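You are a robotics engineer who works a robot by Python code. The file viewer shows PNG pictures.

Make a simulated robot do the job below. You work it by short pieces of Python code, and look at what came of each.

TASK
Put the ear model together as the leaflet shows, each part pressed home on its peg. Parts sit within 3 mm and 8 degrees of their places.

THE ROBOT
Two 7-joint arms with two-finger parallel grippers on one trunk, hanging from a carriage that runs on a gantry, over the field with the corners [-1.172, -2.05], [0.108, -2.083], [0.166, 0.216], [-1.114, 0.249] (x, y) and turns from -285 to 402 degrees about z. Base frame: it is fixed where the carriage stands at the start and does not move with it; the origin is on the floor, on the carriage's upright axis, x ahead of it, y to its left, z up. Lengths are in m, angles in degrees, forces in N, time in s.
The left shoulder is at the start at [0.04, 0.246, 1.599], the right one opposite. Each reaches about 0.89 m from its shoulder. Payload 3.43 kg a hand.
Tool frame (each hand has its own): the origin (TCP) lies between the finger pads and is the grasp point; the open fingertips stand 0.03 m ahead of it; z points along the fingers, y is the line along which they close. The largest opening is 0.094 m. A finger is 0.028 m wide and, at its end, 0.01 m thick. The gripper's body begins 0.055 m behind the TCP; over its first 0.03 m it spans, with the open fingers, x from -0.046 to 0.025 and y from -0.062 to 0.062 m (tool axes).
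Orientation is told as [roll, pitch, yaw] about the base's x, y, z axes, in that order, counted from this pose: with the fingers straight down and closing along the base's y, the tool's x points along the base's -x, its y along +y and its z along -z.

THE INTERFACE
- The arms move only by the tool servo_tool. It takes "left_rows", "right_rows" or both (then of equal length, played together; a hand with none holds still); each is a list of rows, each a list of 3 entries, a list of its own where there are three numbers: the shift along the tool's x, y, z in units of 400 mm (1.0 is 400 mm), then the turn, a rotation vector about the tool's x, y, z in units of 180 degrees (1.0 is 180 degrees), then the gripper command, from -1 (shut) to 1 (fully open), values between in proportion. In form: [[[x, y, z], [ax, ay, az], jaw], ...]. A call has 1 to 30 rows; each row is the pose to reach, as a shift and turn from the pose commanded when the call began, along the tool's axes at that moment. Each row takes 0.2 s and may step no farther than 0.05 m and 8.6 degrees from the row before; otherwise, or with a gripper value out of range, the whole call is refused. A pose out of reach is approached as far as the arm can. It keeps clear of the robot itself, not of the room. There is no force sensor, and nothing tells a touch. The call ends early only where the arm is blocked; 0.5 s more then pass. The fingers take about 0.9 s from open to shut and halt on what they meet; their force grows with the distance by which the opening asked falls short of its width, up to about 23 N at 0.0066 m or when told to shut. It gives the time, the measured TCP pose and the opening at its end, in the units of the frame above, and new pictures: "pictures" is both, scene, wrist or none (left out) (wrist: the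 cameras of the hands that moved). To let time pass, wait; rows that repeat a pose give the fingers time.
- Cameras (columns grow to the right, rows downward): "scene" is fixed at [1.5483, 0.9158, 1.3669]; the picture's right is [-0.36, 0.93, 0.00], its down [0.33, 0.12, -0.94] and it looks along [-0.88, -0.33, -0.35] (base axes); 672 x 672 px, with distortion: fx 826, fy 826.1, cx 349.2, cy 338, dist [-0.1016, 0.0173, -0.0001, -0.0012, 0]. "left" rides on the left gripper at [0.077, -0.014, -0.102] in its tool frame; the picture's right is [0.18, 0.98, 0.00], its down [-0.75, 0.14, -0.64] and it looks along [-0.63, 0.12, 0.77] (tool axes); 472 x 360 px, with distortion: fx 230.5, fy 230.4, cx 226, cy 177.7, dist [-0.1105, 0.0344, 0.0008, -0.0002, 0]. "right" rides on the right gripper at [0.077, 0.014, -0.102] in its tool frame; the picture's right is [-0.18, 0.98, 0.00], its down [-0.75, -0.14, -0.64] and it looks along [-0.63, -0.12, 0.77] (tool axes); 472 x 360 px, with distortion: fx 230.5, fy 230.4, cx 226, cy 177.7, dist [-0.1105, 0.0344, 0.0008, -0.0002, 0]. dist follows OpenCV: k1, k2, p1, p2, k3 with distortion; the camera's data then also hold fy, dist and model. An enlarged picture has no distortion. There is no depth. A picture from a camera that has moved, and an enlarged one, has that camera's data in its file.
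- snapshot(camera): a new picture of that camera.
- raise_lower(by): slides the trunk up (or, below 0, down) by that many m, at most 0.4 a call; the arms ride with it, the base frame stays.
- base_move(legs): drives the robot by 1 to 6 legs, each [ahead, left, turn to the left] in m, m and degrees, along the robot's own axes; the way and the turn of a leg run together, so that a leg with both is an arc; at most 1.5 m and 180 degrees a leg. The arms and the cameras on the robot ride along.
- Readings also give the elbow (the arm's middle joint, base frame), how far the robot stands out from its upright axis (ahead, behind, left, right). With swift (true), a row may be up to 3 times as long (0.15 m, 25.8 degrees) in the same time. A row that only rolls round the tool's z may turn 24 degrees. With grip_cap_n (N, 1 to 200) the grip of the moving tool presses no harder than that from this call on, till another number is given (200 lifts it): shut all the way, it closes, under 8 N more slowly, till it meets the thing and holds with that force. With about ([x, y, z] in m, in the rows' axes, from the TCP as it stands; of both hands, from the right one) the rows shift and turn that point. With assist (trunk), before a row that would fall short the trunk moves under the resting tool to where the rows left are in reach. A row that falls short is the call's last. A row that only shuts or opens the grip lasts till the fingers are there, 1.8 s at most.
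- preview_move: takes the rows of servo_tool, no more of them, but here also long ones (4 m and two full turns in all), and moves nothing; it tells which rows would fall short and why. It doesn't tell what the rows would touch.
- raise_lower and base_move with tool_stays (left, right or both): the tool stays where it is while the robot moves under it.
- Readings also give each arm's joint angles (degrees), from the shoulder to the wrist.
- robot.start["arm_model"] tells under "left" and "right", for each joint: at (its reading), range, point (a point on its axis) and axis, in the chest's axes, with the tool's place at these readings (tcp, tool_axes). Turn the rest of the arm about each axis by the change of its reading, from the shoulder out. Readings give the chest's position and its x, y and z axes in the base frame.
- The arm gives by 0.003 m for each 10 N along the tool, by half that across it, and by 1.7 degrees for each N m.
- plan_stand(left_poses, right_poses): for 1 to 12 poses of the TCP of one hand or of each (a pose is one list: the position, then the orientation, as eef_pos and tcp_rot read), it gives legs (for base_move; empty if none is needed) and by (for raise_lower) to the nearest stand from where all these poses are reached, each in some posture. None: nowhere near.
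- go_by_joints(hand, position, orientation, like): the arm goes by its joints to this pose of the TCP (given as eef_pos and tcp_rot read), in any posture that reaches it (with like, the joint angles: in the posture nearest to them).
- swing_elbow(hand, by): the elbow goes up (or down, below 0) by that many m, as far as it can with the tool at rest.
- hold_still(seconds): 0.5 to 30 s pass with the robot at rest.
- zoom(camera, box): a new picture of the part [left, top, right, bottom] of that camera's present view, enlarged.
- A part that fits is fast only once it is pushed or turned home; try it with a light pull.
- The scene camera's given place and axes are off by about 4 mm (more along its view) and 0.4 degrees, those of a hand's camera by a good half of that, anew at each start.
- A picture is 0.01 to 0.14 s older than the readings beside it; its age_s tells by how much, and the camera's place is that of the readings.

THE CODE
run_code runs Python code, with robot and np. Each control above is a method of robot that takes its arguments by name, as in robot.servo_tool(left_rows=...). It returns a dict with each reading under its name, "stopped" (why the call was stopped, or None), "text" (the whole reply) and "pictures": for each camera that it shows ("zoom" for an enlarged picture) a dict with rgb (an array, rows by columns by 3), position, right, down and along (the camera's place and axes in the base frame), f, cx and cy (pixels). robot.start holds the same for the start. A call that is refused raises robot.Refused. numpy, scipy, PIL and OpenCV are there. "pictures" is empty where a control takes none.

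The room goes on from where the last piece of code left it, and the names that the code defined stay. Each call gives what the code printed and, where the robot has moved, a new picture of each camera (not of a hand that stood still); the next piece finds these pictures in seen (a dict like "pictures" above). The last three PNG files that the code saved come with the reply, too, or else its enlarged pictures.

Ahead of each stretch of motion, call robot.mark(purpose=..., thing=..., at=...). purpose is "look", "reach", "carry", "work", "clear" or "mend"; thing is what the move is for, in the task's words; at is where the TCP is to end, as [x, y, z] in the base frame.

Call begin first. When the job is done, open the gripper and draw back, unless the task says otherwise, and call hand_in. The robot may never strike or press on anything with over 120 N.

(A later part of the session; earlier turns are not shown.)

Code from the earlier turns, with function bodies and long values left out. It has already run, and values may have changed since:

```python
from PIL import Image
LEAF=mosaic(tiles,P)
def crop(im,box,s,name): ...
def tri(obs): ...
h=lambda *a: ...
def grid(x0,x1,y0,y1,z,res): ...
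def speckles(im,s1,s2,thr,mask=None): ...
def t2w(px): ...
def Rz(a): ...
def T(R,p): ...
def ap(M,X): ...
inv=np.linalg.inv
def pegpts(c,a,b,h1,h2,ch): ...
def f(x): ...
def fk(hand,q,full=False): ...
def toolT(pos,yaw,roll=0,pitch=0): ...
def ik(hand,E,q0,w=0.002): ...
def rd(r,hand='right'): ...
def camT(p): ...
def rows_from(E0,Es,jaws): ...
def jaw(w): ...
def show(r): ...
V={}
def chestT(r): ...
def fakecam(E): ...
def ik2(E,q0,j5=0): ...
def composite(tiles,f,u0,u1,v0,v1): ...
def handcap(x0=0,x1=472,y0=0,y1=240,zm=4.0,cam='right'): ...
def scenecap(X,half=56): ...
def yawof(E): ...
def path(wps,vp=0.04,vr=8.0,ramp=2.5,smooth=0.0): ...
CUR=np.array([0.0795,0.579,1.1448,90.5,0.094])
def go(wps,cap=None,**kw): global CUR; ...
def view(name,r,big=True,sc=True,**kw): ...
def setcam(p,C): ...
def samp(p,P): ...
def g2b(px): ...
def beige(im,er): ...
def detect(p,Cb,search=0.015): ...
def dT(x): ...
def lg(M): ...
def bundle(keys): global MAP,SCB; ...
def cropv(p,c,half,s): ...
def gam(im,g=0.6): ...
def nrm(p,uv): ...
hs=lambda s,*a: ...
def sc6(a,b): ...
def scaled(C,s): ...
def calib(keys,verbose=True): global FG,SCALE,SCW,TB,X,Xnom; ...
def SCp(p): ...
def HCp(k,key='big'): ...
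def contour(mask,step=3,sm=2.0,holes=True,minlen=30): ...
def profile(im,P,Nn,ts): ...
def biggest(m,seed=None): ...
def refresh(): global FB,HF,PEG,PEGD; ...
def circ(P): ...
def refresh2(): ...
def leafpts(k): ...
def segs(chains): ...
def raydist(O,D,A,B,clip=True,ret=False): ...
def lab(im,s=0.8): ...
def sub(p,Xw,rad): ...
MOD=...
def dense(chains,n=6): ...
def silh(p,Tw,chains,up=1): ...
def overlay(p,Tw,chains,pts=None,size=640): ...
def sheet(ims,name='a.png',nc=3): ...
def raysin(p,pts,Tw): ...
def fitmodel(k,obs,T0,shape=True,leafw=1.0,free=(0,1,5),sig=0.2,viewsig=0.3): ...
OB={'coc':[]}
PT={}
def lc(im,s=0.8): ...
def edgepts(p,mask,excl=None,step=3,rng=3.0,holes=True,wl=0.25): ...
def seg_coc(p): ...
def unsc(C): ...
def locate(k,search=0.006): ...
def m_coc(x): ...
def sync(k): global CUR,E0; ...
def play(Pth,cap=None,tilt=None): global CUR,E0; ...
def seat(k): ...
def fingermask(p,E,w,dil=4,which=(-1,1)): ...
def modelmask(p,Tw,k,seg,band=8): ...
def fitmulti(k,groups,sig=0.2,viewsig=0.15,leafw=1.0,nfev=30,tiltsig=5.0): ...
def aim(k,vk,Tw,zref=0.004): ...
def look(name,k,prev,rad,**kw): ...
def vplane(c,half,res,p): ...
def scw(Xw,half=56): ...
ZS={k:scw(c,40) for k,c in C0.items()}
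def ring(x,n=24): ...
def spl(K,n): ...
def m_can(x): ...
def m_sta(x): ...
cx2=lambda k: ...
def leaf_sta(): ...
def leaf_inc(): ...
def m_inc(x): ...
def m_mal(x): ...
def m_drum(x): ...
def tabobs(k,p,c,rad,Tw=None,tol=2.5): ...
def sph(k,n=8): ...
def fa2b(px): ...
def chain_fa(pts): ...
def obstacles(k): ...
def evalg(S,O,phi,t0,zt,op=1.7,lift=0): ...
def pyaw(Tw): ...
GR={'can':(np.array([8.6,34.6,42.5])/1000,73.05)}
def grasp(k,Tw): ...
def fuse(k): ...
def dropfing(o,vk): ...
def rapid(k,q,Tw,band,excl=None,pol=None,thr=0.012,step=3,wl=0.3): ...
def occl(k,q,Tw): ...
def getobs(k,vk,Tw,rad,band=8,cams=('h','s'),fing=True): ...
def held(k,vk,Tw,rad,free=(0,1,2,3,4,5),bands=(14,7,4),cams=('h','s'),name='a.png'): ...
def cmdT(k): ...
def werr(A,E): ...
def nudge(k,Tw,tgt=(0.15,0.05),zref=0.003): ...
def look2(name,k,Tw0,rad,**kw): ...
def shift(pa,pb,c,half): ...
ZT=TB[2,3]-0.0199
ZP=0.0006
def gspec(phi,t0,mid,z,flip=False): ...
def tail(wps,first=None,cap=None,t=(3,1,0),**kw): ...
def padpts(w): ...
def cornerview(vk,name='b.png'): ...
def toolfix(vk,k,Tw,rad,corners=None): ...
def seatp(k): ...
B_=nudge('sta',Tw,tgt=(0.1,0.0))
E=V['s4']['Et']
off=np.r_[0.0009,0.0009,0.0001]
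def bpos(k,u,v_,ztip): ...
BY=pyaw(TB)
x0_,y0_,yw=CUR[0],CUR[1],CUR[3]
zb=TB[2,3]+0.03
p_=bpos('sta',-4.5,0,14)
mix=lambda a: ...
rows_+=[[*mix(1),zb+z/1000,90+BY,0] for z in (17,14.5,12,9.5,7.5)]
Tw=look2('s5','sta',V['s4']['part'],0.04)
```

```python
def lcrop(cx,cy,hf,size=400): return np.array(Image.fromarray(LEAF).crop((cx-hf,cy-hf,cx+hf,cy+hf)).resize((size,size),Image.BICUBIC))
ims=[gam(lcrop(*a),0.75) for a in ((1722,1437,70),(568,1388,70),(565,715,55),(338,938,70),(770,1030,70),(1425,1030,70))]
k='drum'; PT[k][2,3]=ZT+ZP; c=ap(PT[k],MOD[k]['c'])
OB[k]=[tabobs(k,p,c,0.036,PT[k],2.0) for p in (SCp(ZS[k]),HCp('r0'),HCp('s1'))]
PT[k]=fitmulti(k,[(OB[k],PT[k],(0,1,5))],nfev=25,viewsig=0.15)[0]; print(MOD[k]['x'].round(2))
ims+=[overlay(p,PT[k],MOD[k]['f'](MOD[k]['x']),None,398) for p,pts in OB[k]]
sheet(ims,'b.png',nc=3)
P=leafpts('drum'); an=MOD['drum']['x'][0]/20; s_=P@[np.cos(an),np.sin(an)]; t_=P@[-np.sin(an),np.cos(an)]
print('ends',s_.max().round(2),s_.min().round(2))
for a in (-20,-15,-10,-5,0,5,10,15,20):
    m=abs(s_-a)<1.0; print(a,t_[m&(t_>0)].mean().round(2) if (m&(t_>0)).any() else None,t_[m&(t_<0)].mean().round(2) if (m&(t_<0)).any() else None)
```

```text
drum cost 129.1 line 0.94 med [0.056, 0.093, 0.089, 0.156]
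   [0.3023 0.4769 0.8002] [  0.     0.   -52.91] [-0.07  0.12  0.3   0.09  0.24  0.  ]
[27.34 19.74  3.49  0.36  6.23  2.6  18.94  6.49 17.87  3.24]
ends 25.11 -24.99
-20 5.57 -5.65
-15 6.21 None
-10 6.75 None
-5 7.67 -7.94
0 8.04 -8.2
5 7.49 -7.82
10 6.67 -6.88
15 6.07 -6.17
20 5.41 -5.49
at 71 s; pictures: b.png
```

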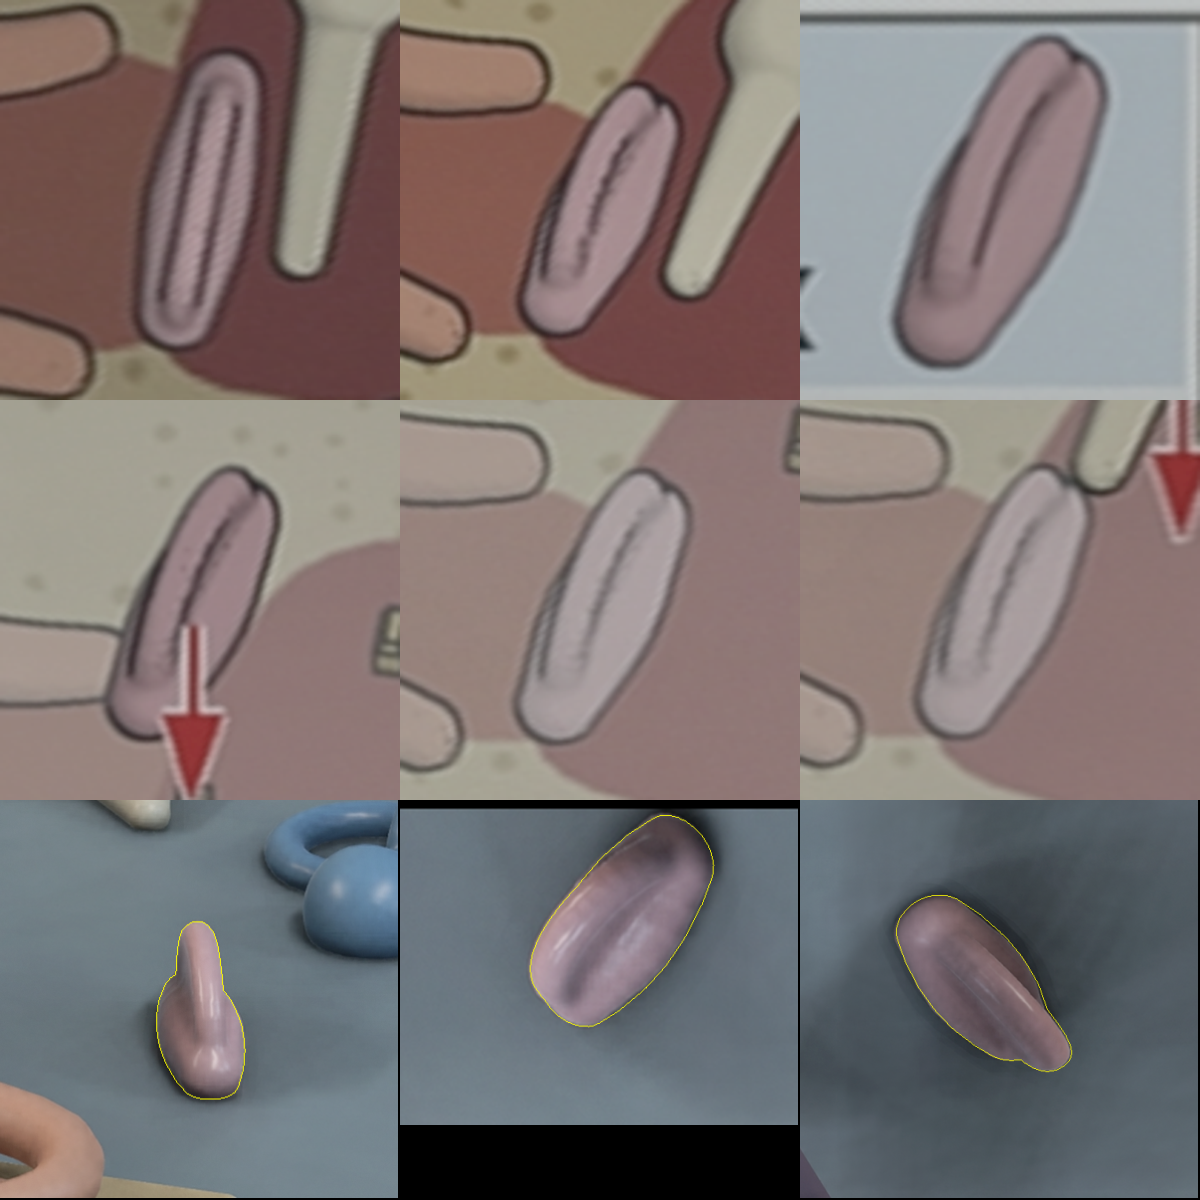

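```python
GR['drum']=(np.array([0,0,44.0])/1000,np.degrees(MOD['drum']['x'][0]/20)+180)
CUR[:3]+=off; E0=toolT(CUR[:3],CUR[3])
g=grasp('drum',PT['drum']); print(g)
robot.mark(purpose='reach',thing='eardrum',at=g[:3].tolist())
r=tail([(CUR[0],CUR[1],0.885,CUR[3],0.0),(0.60,0.45,0.915,110,0.015),(0.42,0.475,0.92,170,0.03),(g[0]+0.008,g[1],0.89,g[3]-2,0.03),(g[0],g[1],0.865,g[3],0.03)])
v=view('d1',r); v['det']=None
im=toolfix('d1','drum',PT['drum'],0.035); cv=cornerview('d1')
Image.fromarray(np.vstack([np.hstack([im,overlay(SCp(v['sc']),None,None,size=798)]),cv])).save('b.png')
```

```text
[  0.3023   0.4769   0.8442 205.4239]
{'stopped': None, 'time': 75.2, 'right_eef_pos': [0.2999, 0.4758, 0.8653], 'right_tcp_rot': [-0.1, 0.1, -154.6], 'right_gripper_width': 0.0297, 'right_joint angles': [44.2, 31.1, -105.6, 88.3, -45.3, -36.7, 22.6], 'right_elbow': [0.5505, 0.4479, 1.2947], 'chest position': [0.1518, 0.1935, 1.5213]}
["right joints allow a turn about the tool's z of: [310.0, -220.0]"]
tool fix [-0.05  0.77  0.95 -0.01 -0.    0.02] tool [0.3019 0.475  0.8647] vs cmd [-0.47 -1.98 -0.31] sd [0.22 0.1  0.45]
at 75 s; pictures: scene, right, b.png
```

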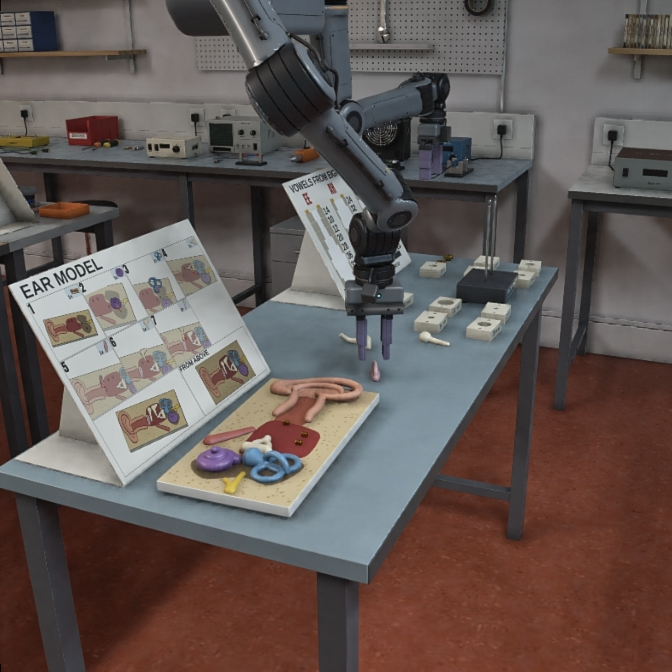

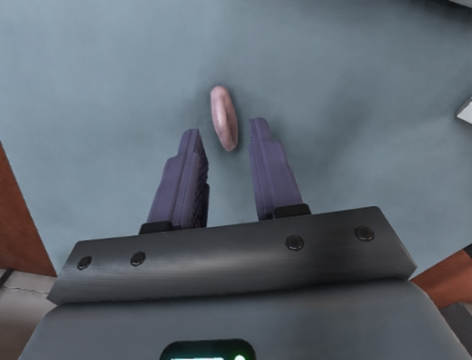

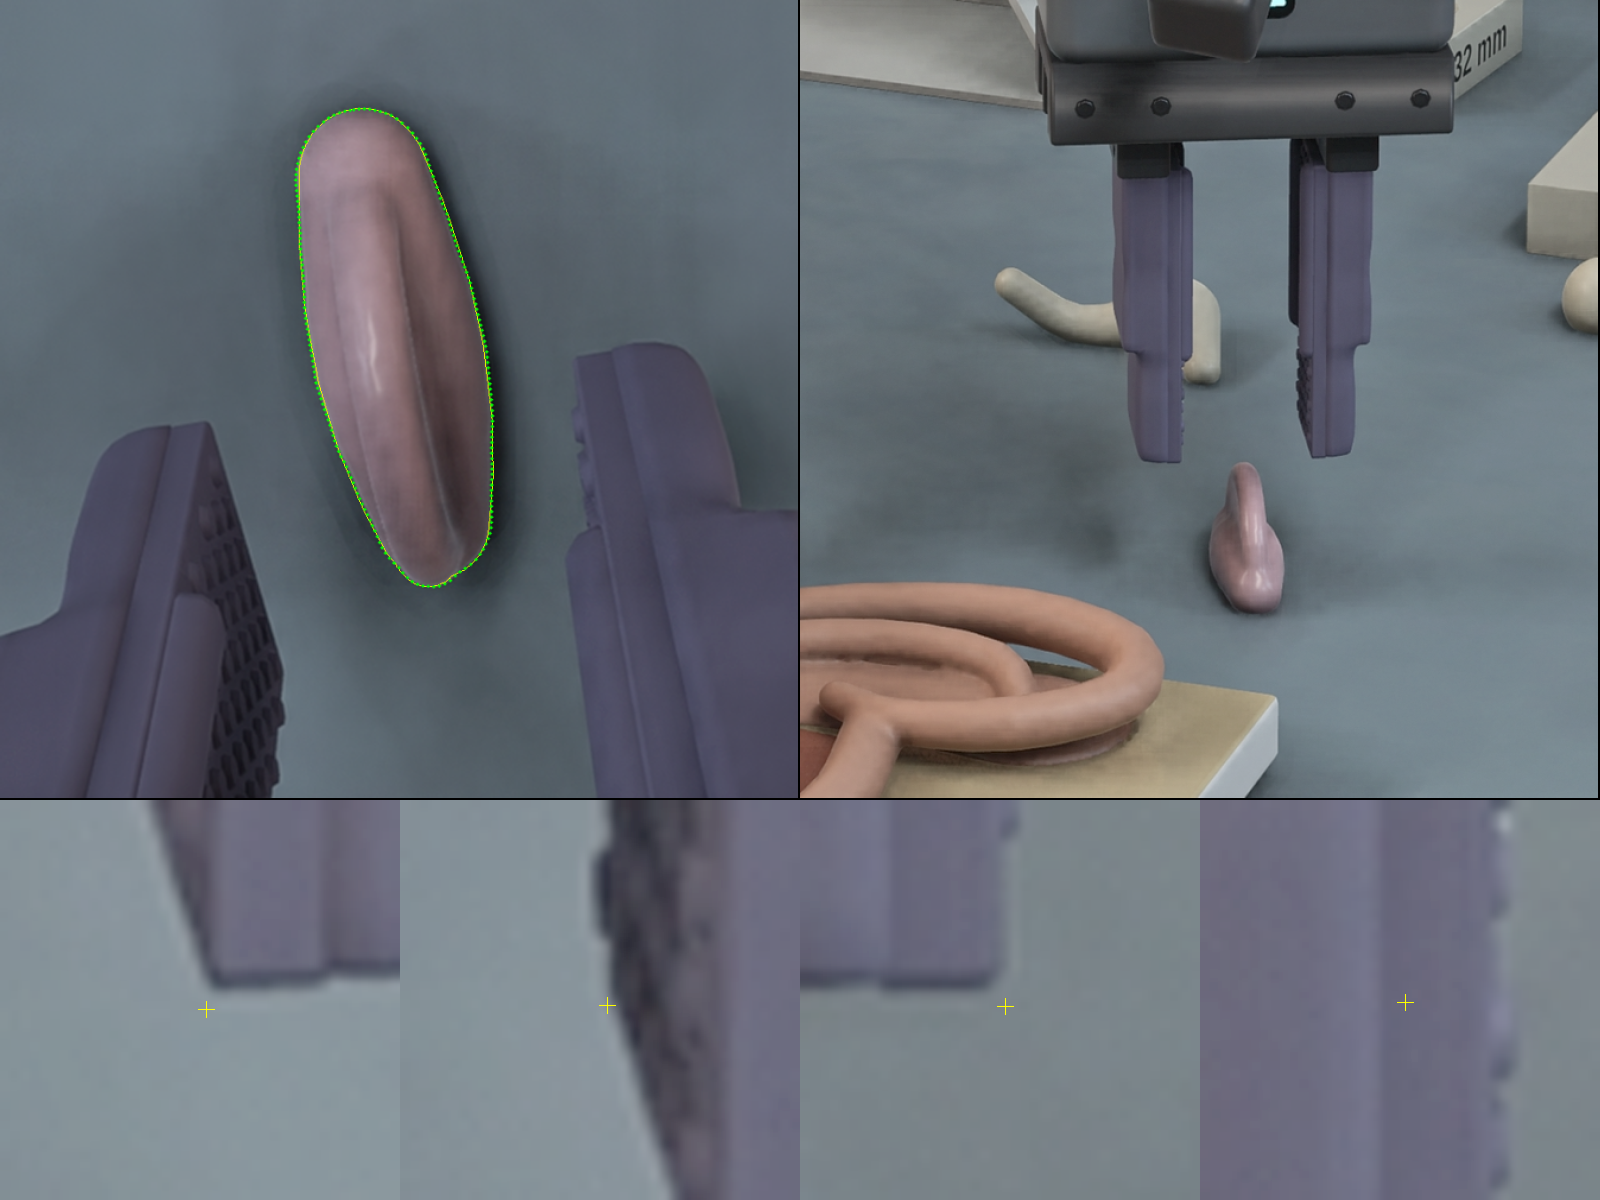

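```python
V['d1']['Et'][2,3]+=0.0005
sync('d1'); g=grasp('drum',PT['drum'])
robot.mark(purpose='reach',thing='eardrum',at=g[:3].tolist())
r=play(np.array([np.r_[g[:2],g[2]+d/1000,g[3],w] for d,w in ((15,0.022),(6,0.02),(1.5,0.02),(0,0.02),(0,0))]))
G=inv(toolT(g[:3],g[3]))@PT['drum']
if 0.003<r['right_gripper_width']<0.016:
    h_=grasp('drum',seatp('drum')); h_[2]+=0.009
    robot.mark(purpose='carry',thing='eardrum',at=h_[:3].tolist())
    r=tail([(g[0]+0.002,g[1],0.875,g[3]+2,0),(0.37,0.465,0.92,220,0),(0.50,0.44,0.92,248,0),(h_[0]-0.006,h_[1],0.898,h_[3]-1,0),(*h_,0)],vp=0.035)
    Tw=look('d2','drum',G,0.035)
```

```text
{'stopped': None, 'time': 77.0, 'right_eef_pos': [0.3033, 0.4774, 0.8427], 'right_tcp_rot': [-0.1, 0.1, -154.6], 'right_gripper_width': 0.0051, 'right_joint angles': [42.8, 29.3, -106.3, 83.3, -42.1, -34.9, 19.5], 'right_elbow': [0.5375, 0.4407, 1.2859], 'chest position': [0.1518, 0.1935, 1.5213]}
["right joints allow a turn about the tool's z of: [310.0, -220.0]"]
{'stopped': None, 'time': 80.2, 'right_eef_pos': [0.564, 0.4336, 0.8727], 'right_tcp_rot': [0.1, 0.0, -100.2], 'right_gripper_width': 0.0051, 'right_joint angles': [50.8, 62.6, -121.9, 93.2, -22.7, -19.9, -56.1], 'right_elbow': [0.6853, 0.367, 1.3929], 'chest position': [0.1531, 0.1932, 1.5194]}
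["right joints allow a turn about the tool's z of: [240.0, -120.0]"]
d2 speckles (48, 0.067)
tool vs cmd mm [ 0.85  1.75 -0.49] rpy [   0.07    0.03 -100.15]
drum pose [0.5639 0.4314 0.8298] rpy [0.52 0.32 2.24] line 0.4 shifts [-0. -0. -0. -0.] med|res| [0.089, 0.187]
drum pose [0.5639 0.4314 0.83  ] rpy [ 0.05 -0.28  2.16] line 0.4 shifts [-0. -0. -0. -0.] med|res| [0.096, 0.133]
drum pose [0.5639 0.4314 0.8301] rpy [-0.12 -0.39  2.12] line 0.4 shifts [-0. -0. -0. -0.] med|res| [0.104, 0.126]
off seat mm/deg [ 0.79  0.49 10.29 -0.12 -0.39  0.91]
at 80 s; pictures: scene, right, a.png
```

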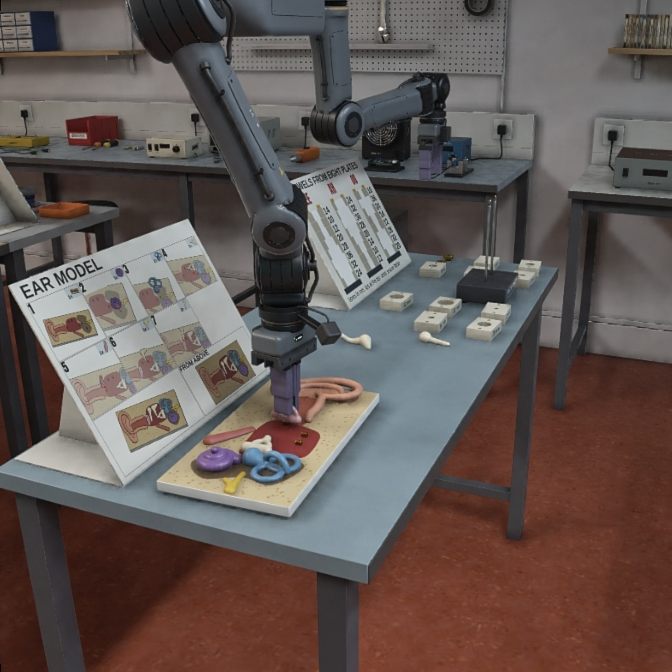

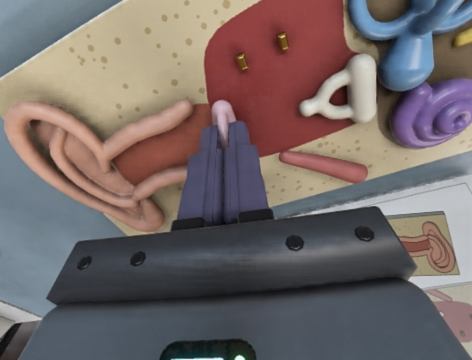

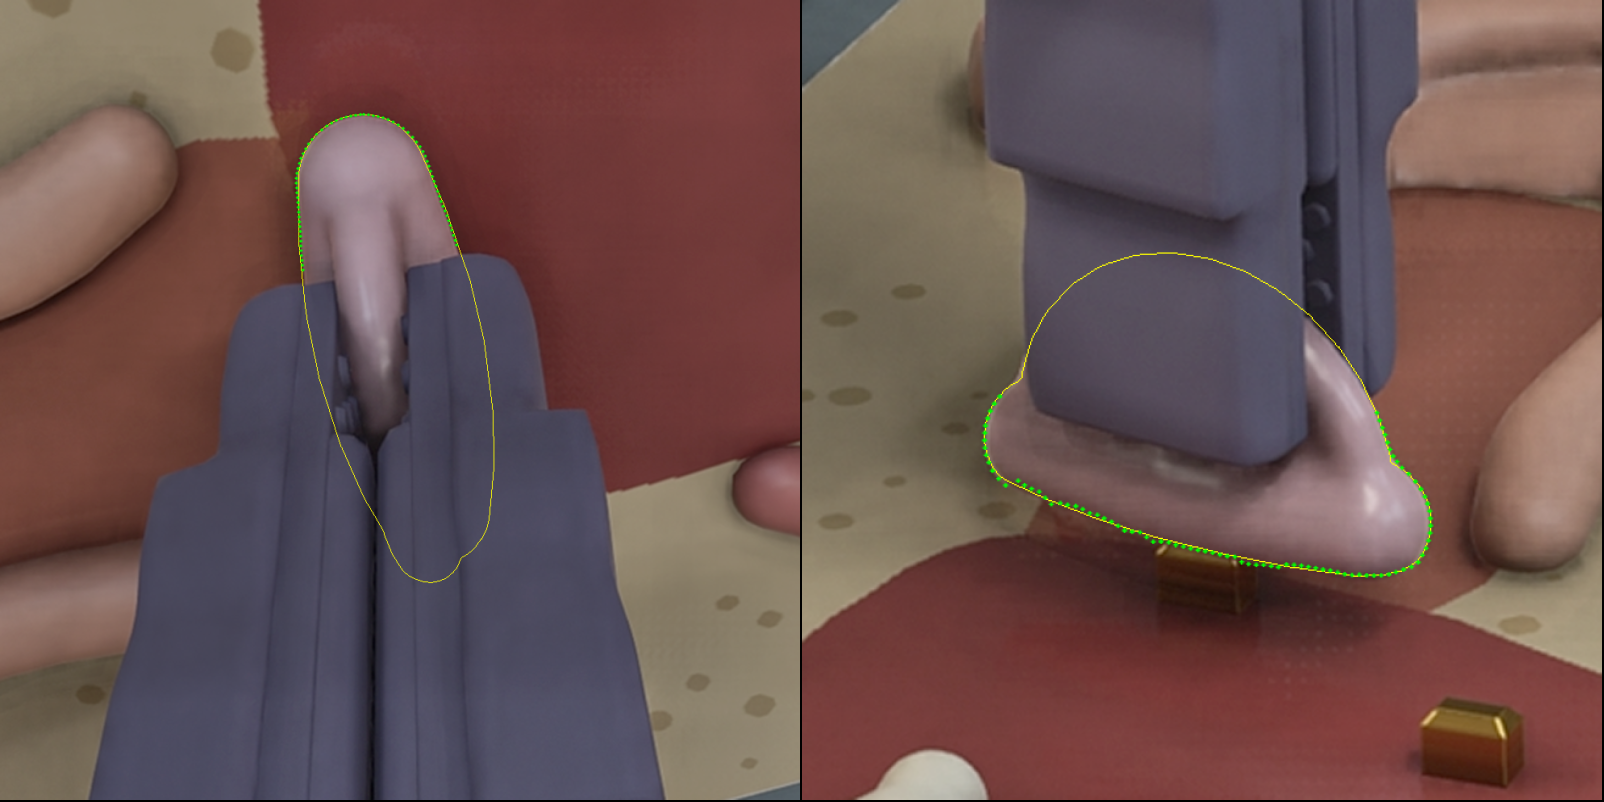

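```python
B_=nudge('drum',Tw,tgt=(-0.05,0.0)); B_[2]+=ZP+0.0002; B_[3]-=0.4
robot.mark(purpose='carry',thing='eardrum',at=B_[:3].tolist())
r=play(np.array([np.r_[B_[:2],B_[2]+dz/1000,B_[3],0] for dz in (8.4,7.2,5.5,4,2.8)]))
Tw=look('d3','drum','d2',0.035)
```

```text
{'stopped': None, 'time': 81.6, 'right_eef_pos': [0.563, 0.4333, 0.8651], 'right_tcp_rot': [0.1, -0.1, -100.6], 'right_gripper_width': 0.0051, 'right_joint angles': [49.8, 61.4, -121.7, 91.6, -22.1, -19.5, -55.5], 'right_elbow': [0.6824, 0.37, 1.3873], 'chest position': [0.1531, 0.1932, 1.5194]}
["right joints allow a turn about the tool's z of: [250.0, -120.0]"]
d3 speckles (47, 0.061)
tool vs cmd mm [ 0.91  2.09 -1.28] rpy [   0.12   -0.06 -100.67]
drum pose [0.5632 0.4311 0.8224] rpy [-0.05  0.19  1.67] line 0.4 shifts [-0. -0. -0. -0.] med|res| [0.106, 0.087]
drum pose [0.5631 0.4311 0.8224] rpy [-0.04  0.11  1.63] line 0.4 shifts [-0. -0. -0. -0.] med|res| [0.106, 0.091]
drum pose [0.5631 0.4311 0.8224] rpy [-0.05  0.32  1.66] line 0.4 shifts [-0. -0. -0. -0.] med|res| [0.105, 0.087]
off seat mm/deg [ 0.02  0.21  2.6  -0.05  0.32  0.47]
at 82 s; pictures: scene, right, a.png
```

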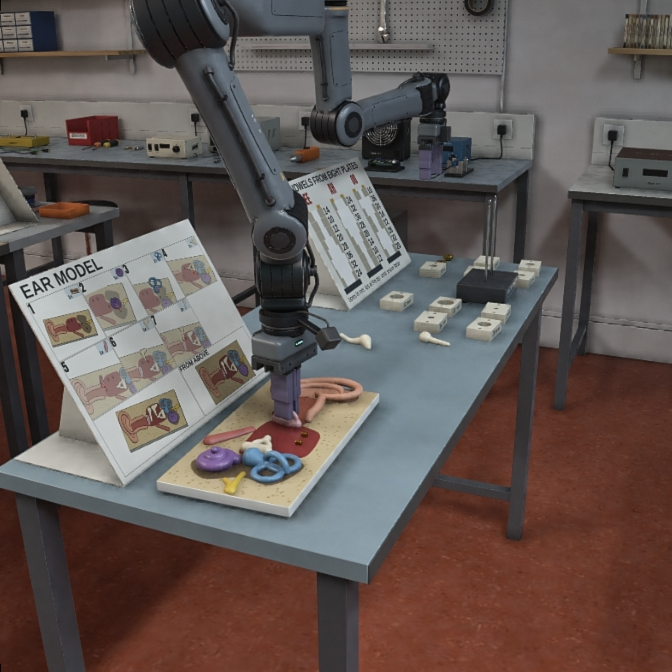

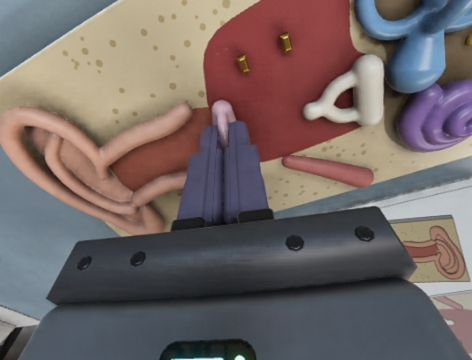

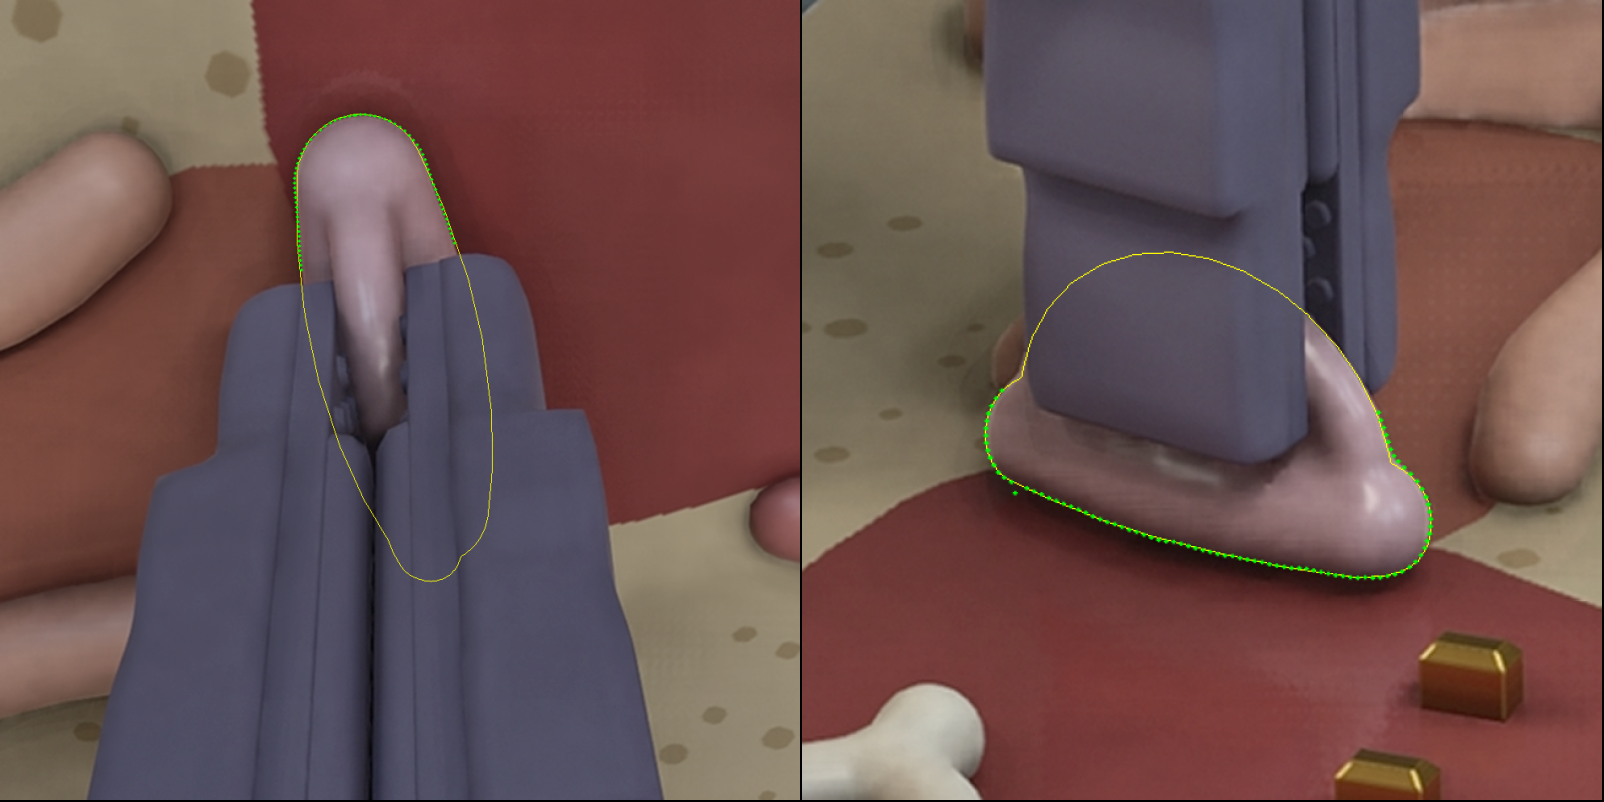

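```python
robot.mark(purpose='work',thing='eardrum',at=B_[:3].tolist())
r=play(np.array([np.r_[B_[:2],B_[2]+dz/1000,B_[3],0] for dz in (0,-2.5,-4.5,-5.5)]))
Tw=look2('d4','drum',seatp('drum'),0.035)
r=play(np.array([np.r_[B_[:2],B_[2]+dz/1000,B_[3],0] for dz in (-2,1,2.8,3.5,3.5)]))
Tw=look2('d5','drum',seatp('drum')@T(np.eye(3),[0,0,0.002]),0.035)
```

```text
{'stopped': None, 'time': 82.7, 'right_eef_pos': [0.5633, 0.4315, 0.8635], 'right_tcp_rot': [0.1, -0.1, -100.6], 'right_gripper_width': 0.0051, 'right_joint angles': [49.5, 61.0, -121.6, 91.2, -21.9, -19.4, -55.5], 'right_elbow': [0.679, 0.3714, 1.3833], 'chest position': [0.1541, 0.1947, 1.5198]}
["right joints allow a turn about the tool's z of: [250.0, -120.0]"]
d4 speckles (47, 0.067)
tool vs cmd mm [0.92 2.   4.94] tool over board [-27.2427   0.8206  43.614 ]
drum pose [0.5632 0.4311 0.8203] rpy [-0.1  -0.9   1.69] line 0.4 shifts [-0. -0. -0. -0.] med|res| [0.096, 0.069]
drum pose [0.5632 0.4311 0.8203] rpy [-0.07 -0.77  1.7 ] line 0.4 shifts [-0. -0. -0. -0.] med|res| [0.097, 0.07]
drum pose [0.5632 0.4311 0.8203] rpy [-0.07 -0.75  1.7 ] line 0.4 shifts [-0. -0. -0. -0.] med|res| [0.097, 0.068]
off seat mm/deg [ 0.14  0.25  0.53 -0.07 -0.75  0.51]
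{'stopped': None, 'time': 83.7, 'right_eef_pos': [0.5623, 0.4318, 0.8675], 'right_tcp_rot': [0.1, 0.0, -100.6], 'right_gripper_width': 0.0051, 'right_joint angles': [49.8, 61.8, -121.4, 92.0, -22.2, -19.7, -55.7], 'right_elbow': [0.6843, 0.3718, 1.3863], 'chest position': [0.1521, 0.1941, 1.518]}
["right joints allow a turn about the tool's z of: [240.0, -120.0]"]
d5 speckles (47, 0.069)
tool vs cmd mm [ 0.9   1.91 -0.51] tool over board [-27.2907   0.7087  47.1443]
drum pose [0.5632 0.4311 0.8239] rpy [0.15 0.52 1.82] line 0.4 shifts [-0. -0. -0. -0.] med|res| [0.103, 0.096]
drum pose [0.5631 0.4311 0.824 ] rpy [0.11 0.96 1.74] line 0.4 shifts [-0. -0. -0. -0.] med|res| [0.119, 0.092]
drum pose [0.5631 0.4311 0.824 ] rpy [0.14 1.2  1.7 ] line 0.4 shifts [-0. -0. -0. -0.] med|res| [0.112, 0.089]
off seat mm/deg [-0.01  0.24  4.14  0.13  1.2   0.49]
at 84 s; pictures: scene, a.png
```

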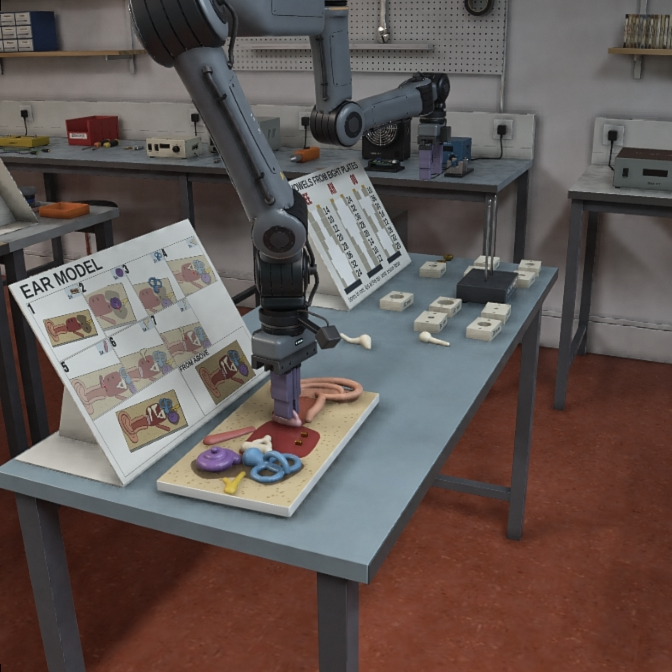

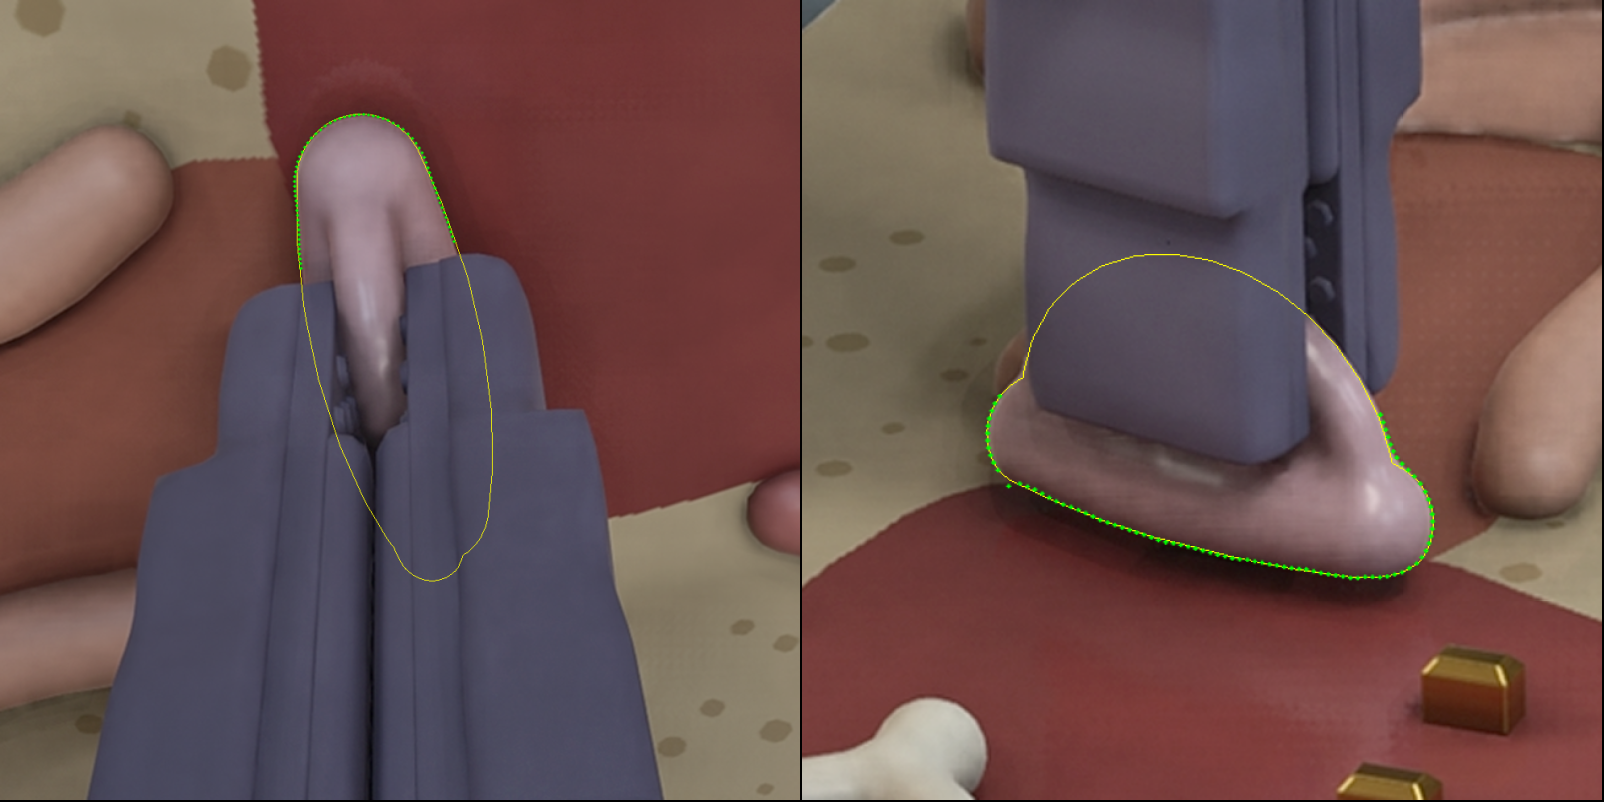

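```python
robot.mark(purpose='clear',thing='eardrum',at=CUR[:3].tolist())
r=play(np.array([np.r_[CUR[:4],0.016]]))
Tw=look2('d6','drum',seatp('drum'),0.035)
for k in ('d2','d3','d4','d5','d6'): print(k,(ap(inv(TB),V[k]['Et'][:3,3])*1000).round(2),(ap(inv(TB),V[k]['cmd'][:3])*1000).round(2),(scaled(V[k]['det'][0],SCALE)@inv(X))[:3,3]*1000)
```

```text
{'stopped': None, 'time': 84.5, 'right_eef_pos': [0.5622, 0.4318, 0.8676], 'right_tcp_rot': [0.1, 0.0, -100.6], 'right_gripper_width': 0.016, 'right_joint angles': [49.8, 61.8, -121.4, 92.0, -22.2, -19.7, -55.7], 'right_elbow': [0.6843, 0.3718, 1.3863], 'chest position': [0.1521, 0.1941, 1.518]}
["right joints allow a turn about the tool's z of: [240.0, -120.0]"]
d6 speckles (47, 0.114)
tool vs cmd mm [ 0.8   1.9  -0.45] tool over board [-27.3375   0.7253  47.1675]
drum pose [0.5634 0.4309 0.8204] rpy [ 0.1  -0.66  1.01] line 0.4 shifts [-0. -0. -0. -0.] med|res| [0.088, 0.08]
drum pose [0.5634 0.4309 0.8204] rpy [ 0.09 -0.73  1.02] line 0.4 shifts [-0. -0. -0. -0.] med|res| [0.093, 0.088]
drum pose [0.5634 0.4309 0.8204] rpy [ 0.08 -0.74  1.02] line 0.4 shifts [-0. -0. -0. -0.] med|res| [0.094, 0.086]
off seat mm/deg [ 0.36  0.11  0.54  0.08 -0.74 -0.18]
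d2 [-26.58   0.9   53.14] [-27.35  -0.67  53.61] [-26.5918   0.9271  53.1123]
d3 [-27.3    0.77  45.64] [-28.17  -1.16  46.92] [-27.3204   0.7528  45.6226]
d4 [-27.26   0.77  43.59] [-28.17  -1.16  38.62] [-27.2687   0.7688  43.5754]
d5 [-27.29   0.7   47.14] [-28.17  -1.16  47.62] [-27.2963   0.6849  47.1277]
d6 [-27.34   0.73  47.17] [-28.17  -1.16  47.62] [-27.3227   0.7064  47.1739]
at 85 s; pictures: scene, right, a.png
```

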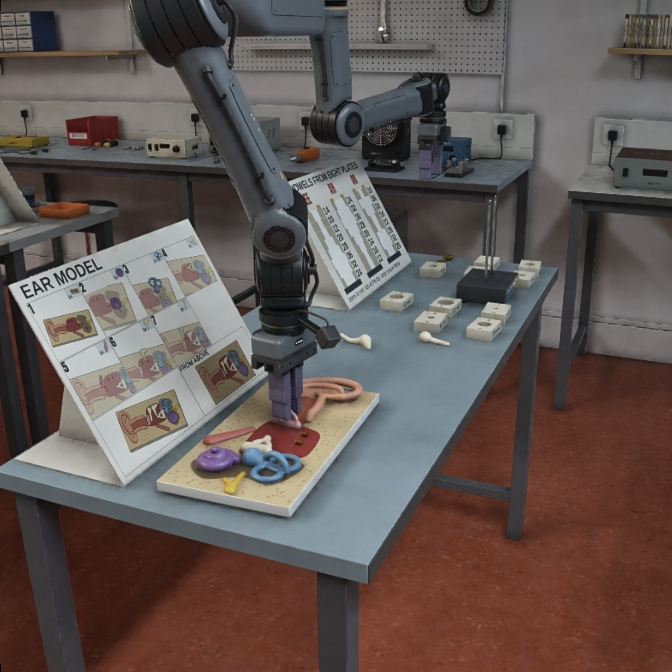

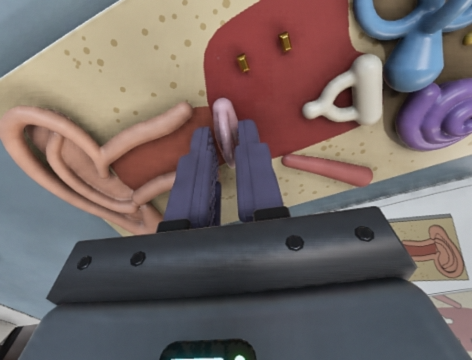

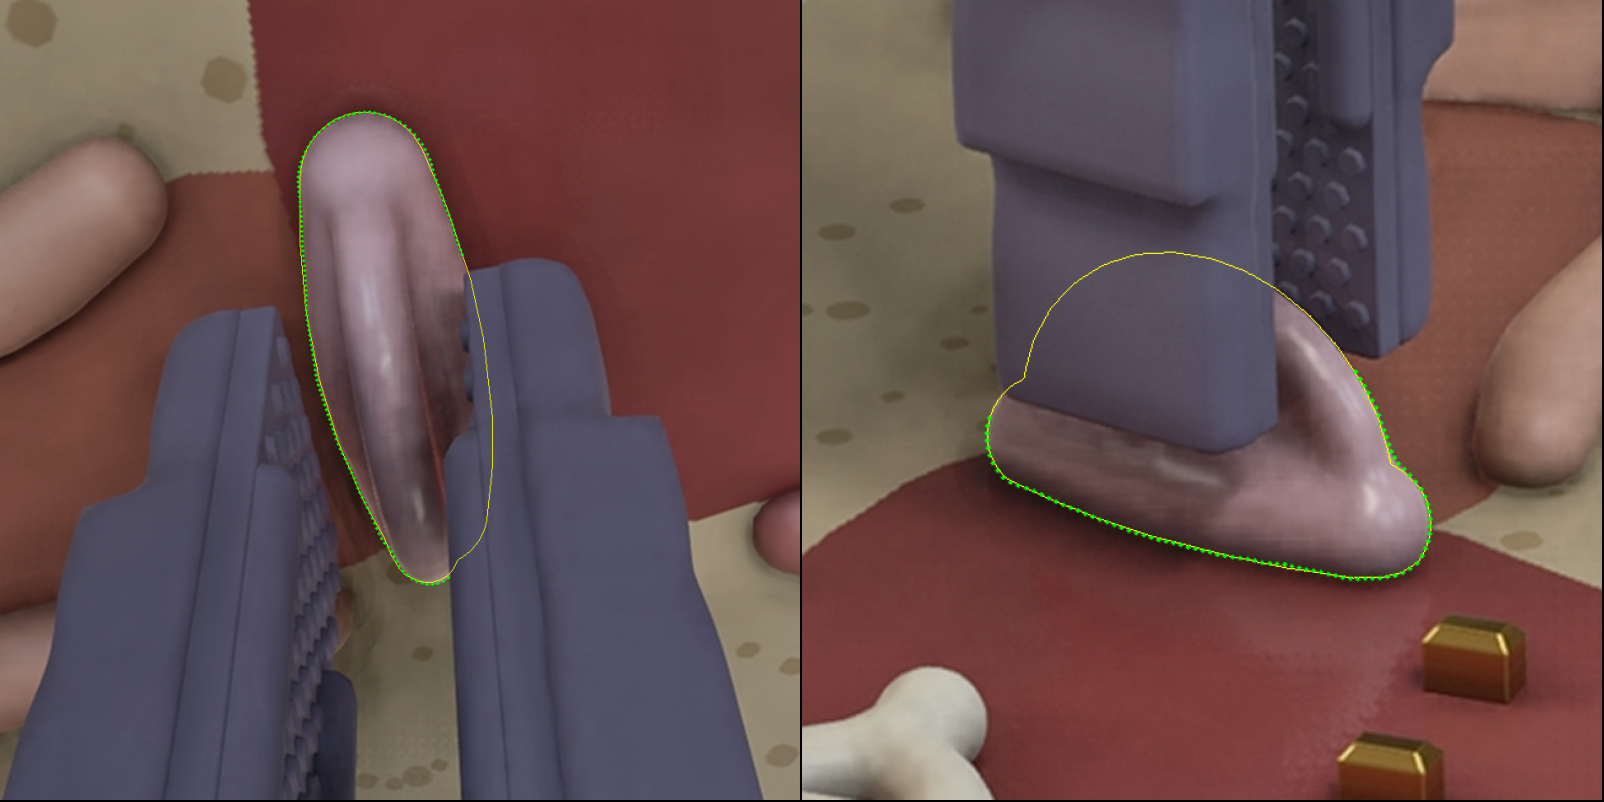

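```python
zb=TB[2,3]; xy=CUR[:2].copy()+[0.0001,-0.0001]; yw=CUR[3]
robot.mark(purpose='mend',thing='eardrum',at=[*xy,zb+0.044])
r=play(np.array([[*xy,zb+z/1000,yw,w] for z,w in ((45.5,0.014),(45,0.014),(45,0),(43,0),(40.5,0),(38.5,0),(38,0))]))
Tw=look2('d7','drum',seatp('drum'),0.035)
zt=ap(inv(TB),V['d7']['Et'][:3,3])[2]*1000; zb=TB[2,3]
r=play(np.array([[*xy,zb+z/1000,yw,0] for z in (41.5,zt,zt+1.5,zt+2.1,zt+2.1)]))
Tw=look2('d8','drum',seatp('drum')@T(np.eye(3),[0,0,0.001]),0.035)
```

```text
{'stopped': None, 'time': 86.6, 'right_eef_pos': [0.5639, 0.4315, 0.8645], 'right_tcp_rot': [0.0, -0.2, -100.6], 'right_gripper_width': 0.0049, 'right_joint angles': [49.4, 61.2, -121.3, 91.2, -22.0, -19.2, -55.6], 'right_elbow': [0.6828, 0.3722, 1.3838], 'chest position': [0.1525, 0.1951, 1.5187]}
["right joints allow a turn about the tool's z of: [250.0, -120.0]"]
d7 speckles (47, 0.071)
tool vs cmd mm [0.81 1.95 6.39] tool over board [-27.0499   0.7391  44.4534]
drum pose [0.5632 0.4309 0.8204] rpy [-0.12 -0.96  1.61] line 0.4 shifts [-0. -0. -0. -0.] med|res| [0.105, 0.068]
drum pose [0.5632 0.4309 0.8204] rpy [-0.09 -0.9   1.61] line 0.4 shifts [-0. -0. -0. -0.] med|res| [0.105, 0.069]
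drum pose [0.5632 0.4309 0.8204] rpy [-0.09 -0.9   1.6 ] line 0.4 shifts [-0. -0. -0. -0.] med|res| [0.105, 0.067]
off seat mm/deg [ 0.27  0.19  0.55 -0.09 -0.9   0.43]
{'stopped': None, 'time': 87.8, 'right_eef_pos': [0.5625, 0.4327, 0.8661], 'right_tcp_rot': [0.1, 0.0, -100.6], 'right_gripper_width': 0.0048, 'right_joint angles': [49.6, 61.7, -121.2, 91.8, -22.3, -19.6, -55.8], 'right_elbow': [0.6839, 0.3685, 1.3891], 'chest position': [0.1532, 0.1926, 1.5184]}
["right joints allow a turn about the tool's z of: [250.0, -120.0]"]
d8 speckles (47, 0.067)
tool vs cmd mm [ 0.64  1.86 -0.11] tool over board [-27.2086   0.7188  46.3849]
drum pose [0.563  0.4309 0.8225] rpy [0.09 0.76 1.65] line 0.4 shifts [-0. -0. -0. -0.] med|res| [0.109, 0.075]
drum pose [0.563  0.4309 0.8225] rpy [-0.06  0.51  1.65] line 0.4 shifts [-0. -0. -0. -0.] med|res| [0.114, 0.082]
drum pose [0.563  0.4309 0.8225] rpy [0.01 0.89 1.64] line 0.4 shifts [-0. -0. -0. -0.] med|res| [0.11, 0.066]
off seat mm/deg [0.07 0.24 2.63 0.   0.89 0.46]
at 88 s; pictures: scene, right, a.png
```

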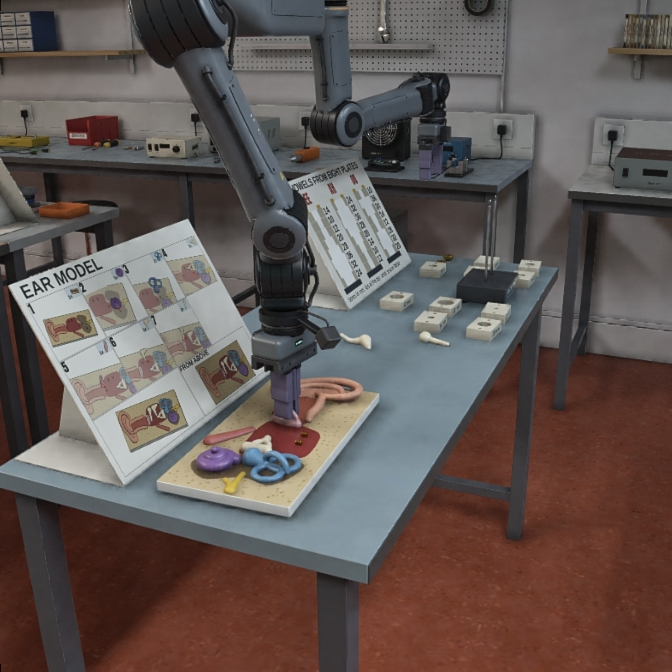

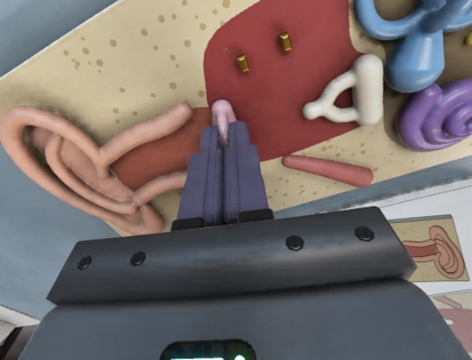

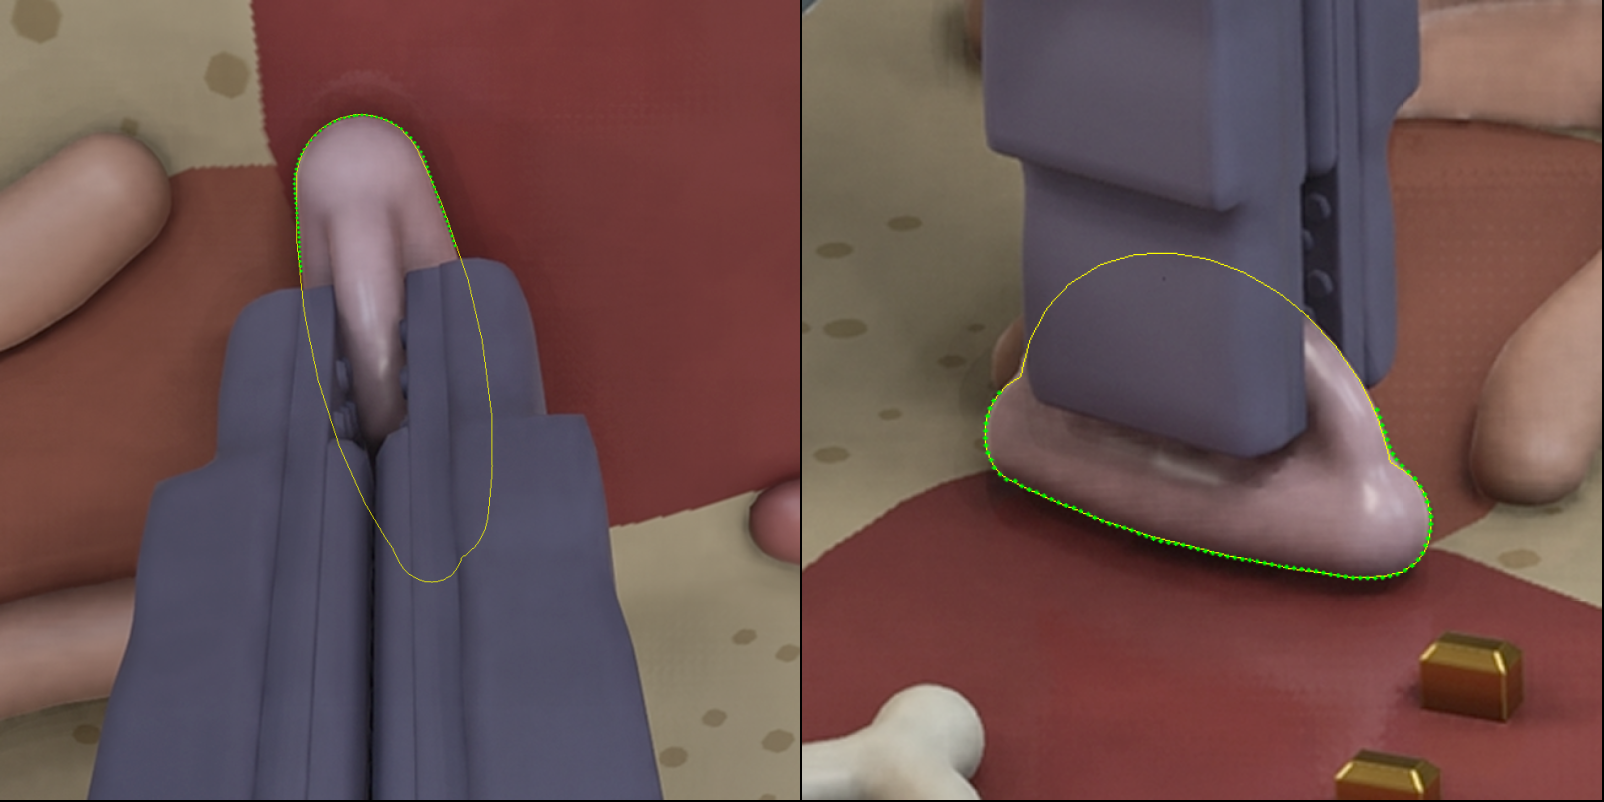

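```python
robot.mark(purpose='mend',thing='eardrum',at=CUR[:3].tolist())
r=play(np.array([np.r_[CUR[:4],0]]*5),cap=1)
Tw=look2('d9','drum',V['d8']['part'],0.035)
```

```text
{'stopped': None, 'time': 88.9, 'right_eef_pos': [0.5625, 0.4327, 0.8662], 'right_tcp_rot': [0.1, -0.1, -100.6], 'right_gripper_width': 0.0061, 'right_joint angles': [49.6, 61.8, -121.2, 91.9, -22.3, -19.6, -55.8], 'right_elbow': [0.6839, 0.3685, 1.3891], 'chest position': [0.1532, 0.1926, 1.5184]}
["right joints allow a turn about the tool's z of: [250.0, -120.0]"]
d9 speckles (47, 0.069)
tool vs cmd mm [0.69 1.84 0.16] tool over board [-27.1352   0.7187  46.6506]
drum pose [0.563  0.4309 0.8226] rpy [-0.02  0.37  1.63] line 0.4 shifts [-0. -0. -0. -0.] med|res| [0.114, 0.08]
drum pose [0.563  0.4309 0.8227] rpy [-0.02  0.6   1.62] line 0.4 shifts [-0.   -0.   -0.01 -0.  ] med|res| [0.112, 0.08]
drum pose [0.563  0.4309 0.8227] rpy [0.05 1.02 1.64] line 0.4 shifts [-0. -0. -0. -0.] med|res| [0.115, 0.071]
off seat mm/deg [0.14 0.24 2.82 0.05 1.02 0.46]
at 89 s; pictures: scene, a.png
```

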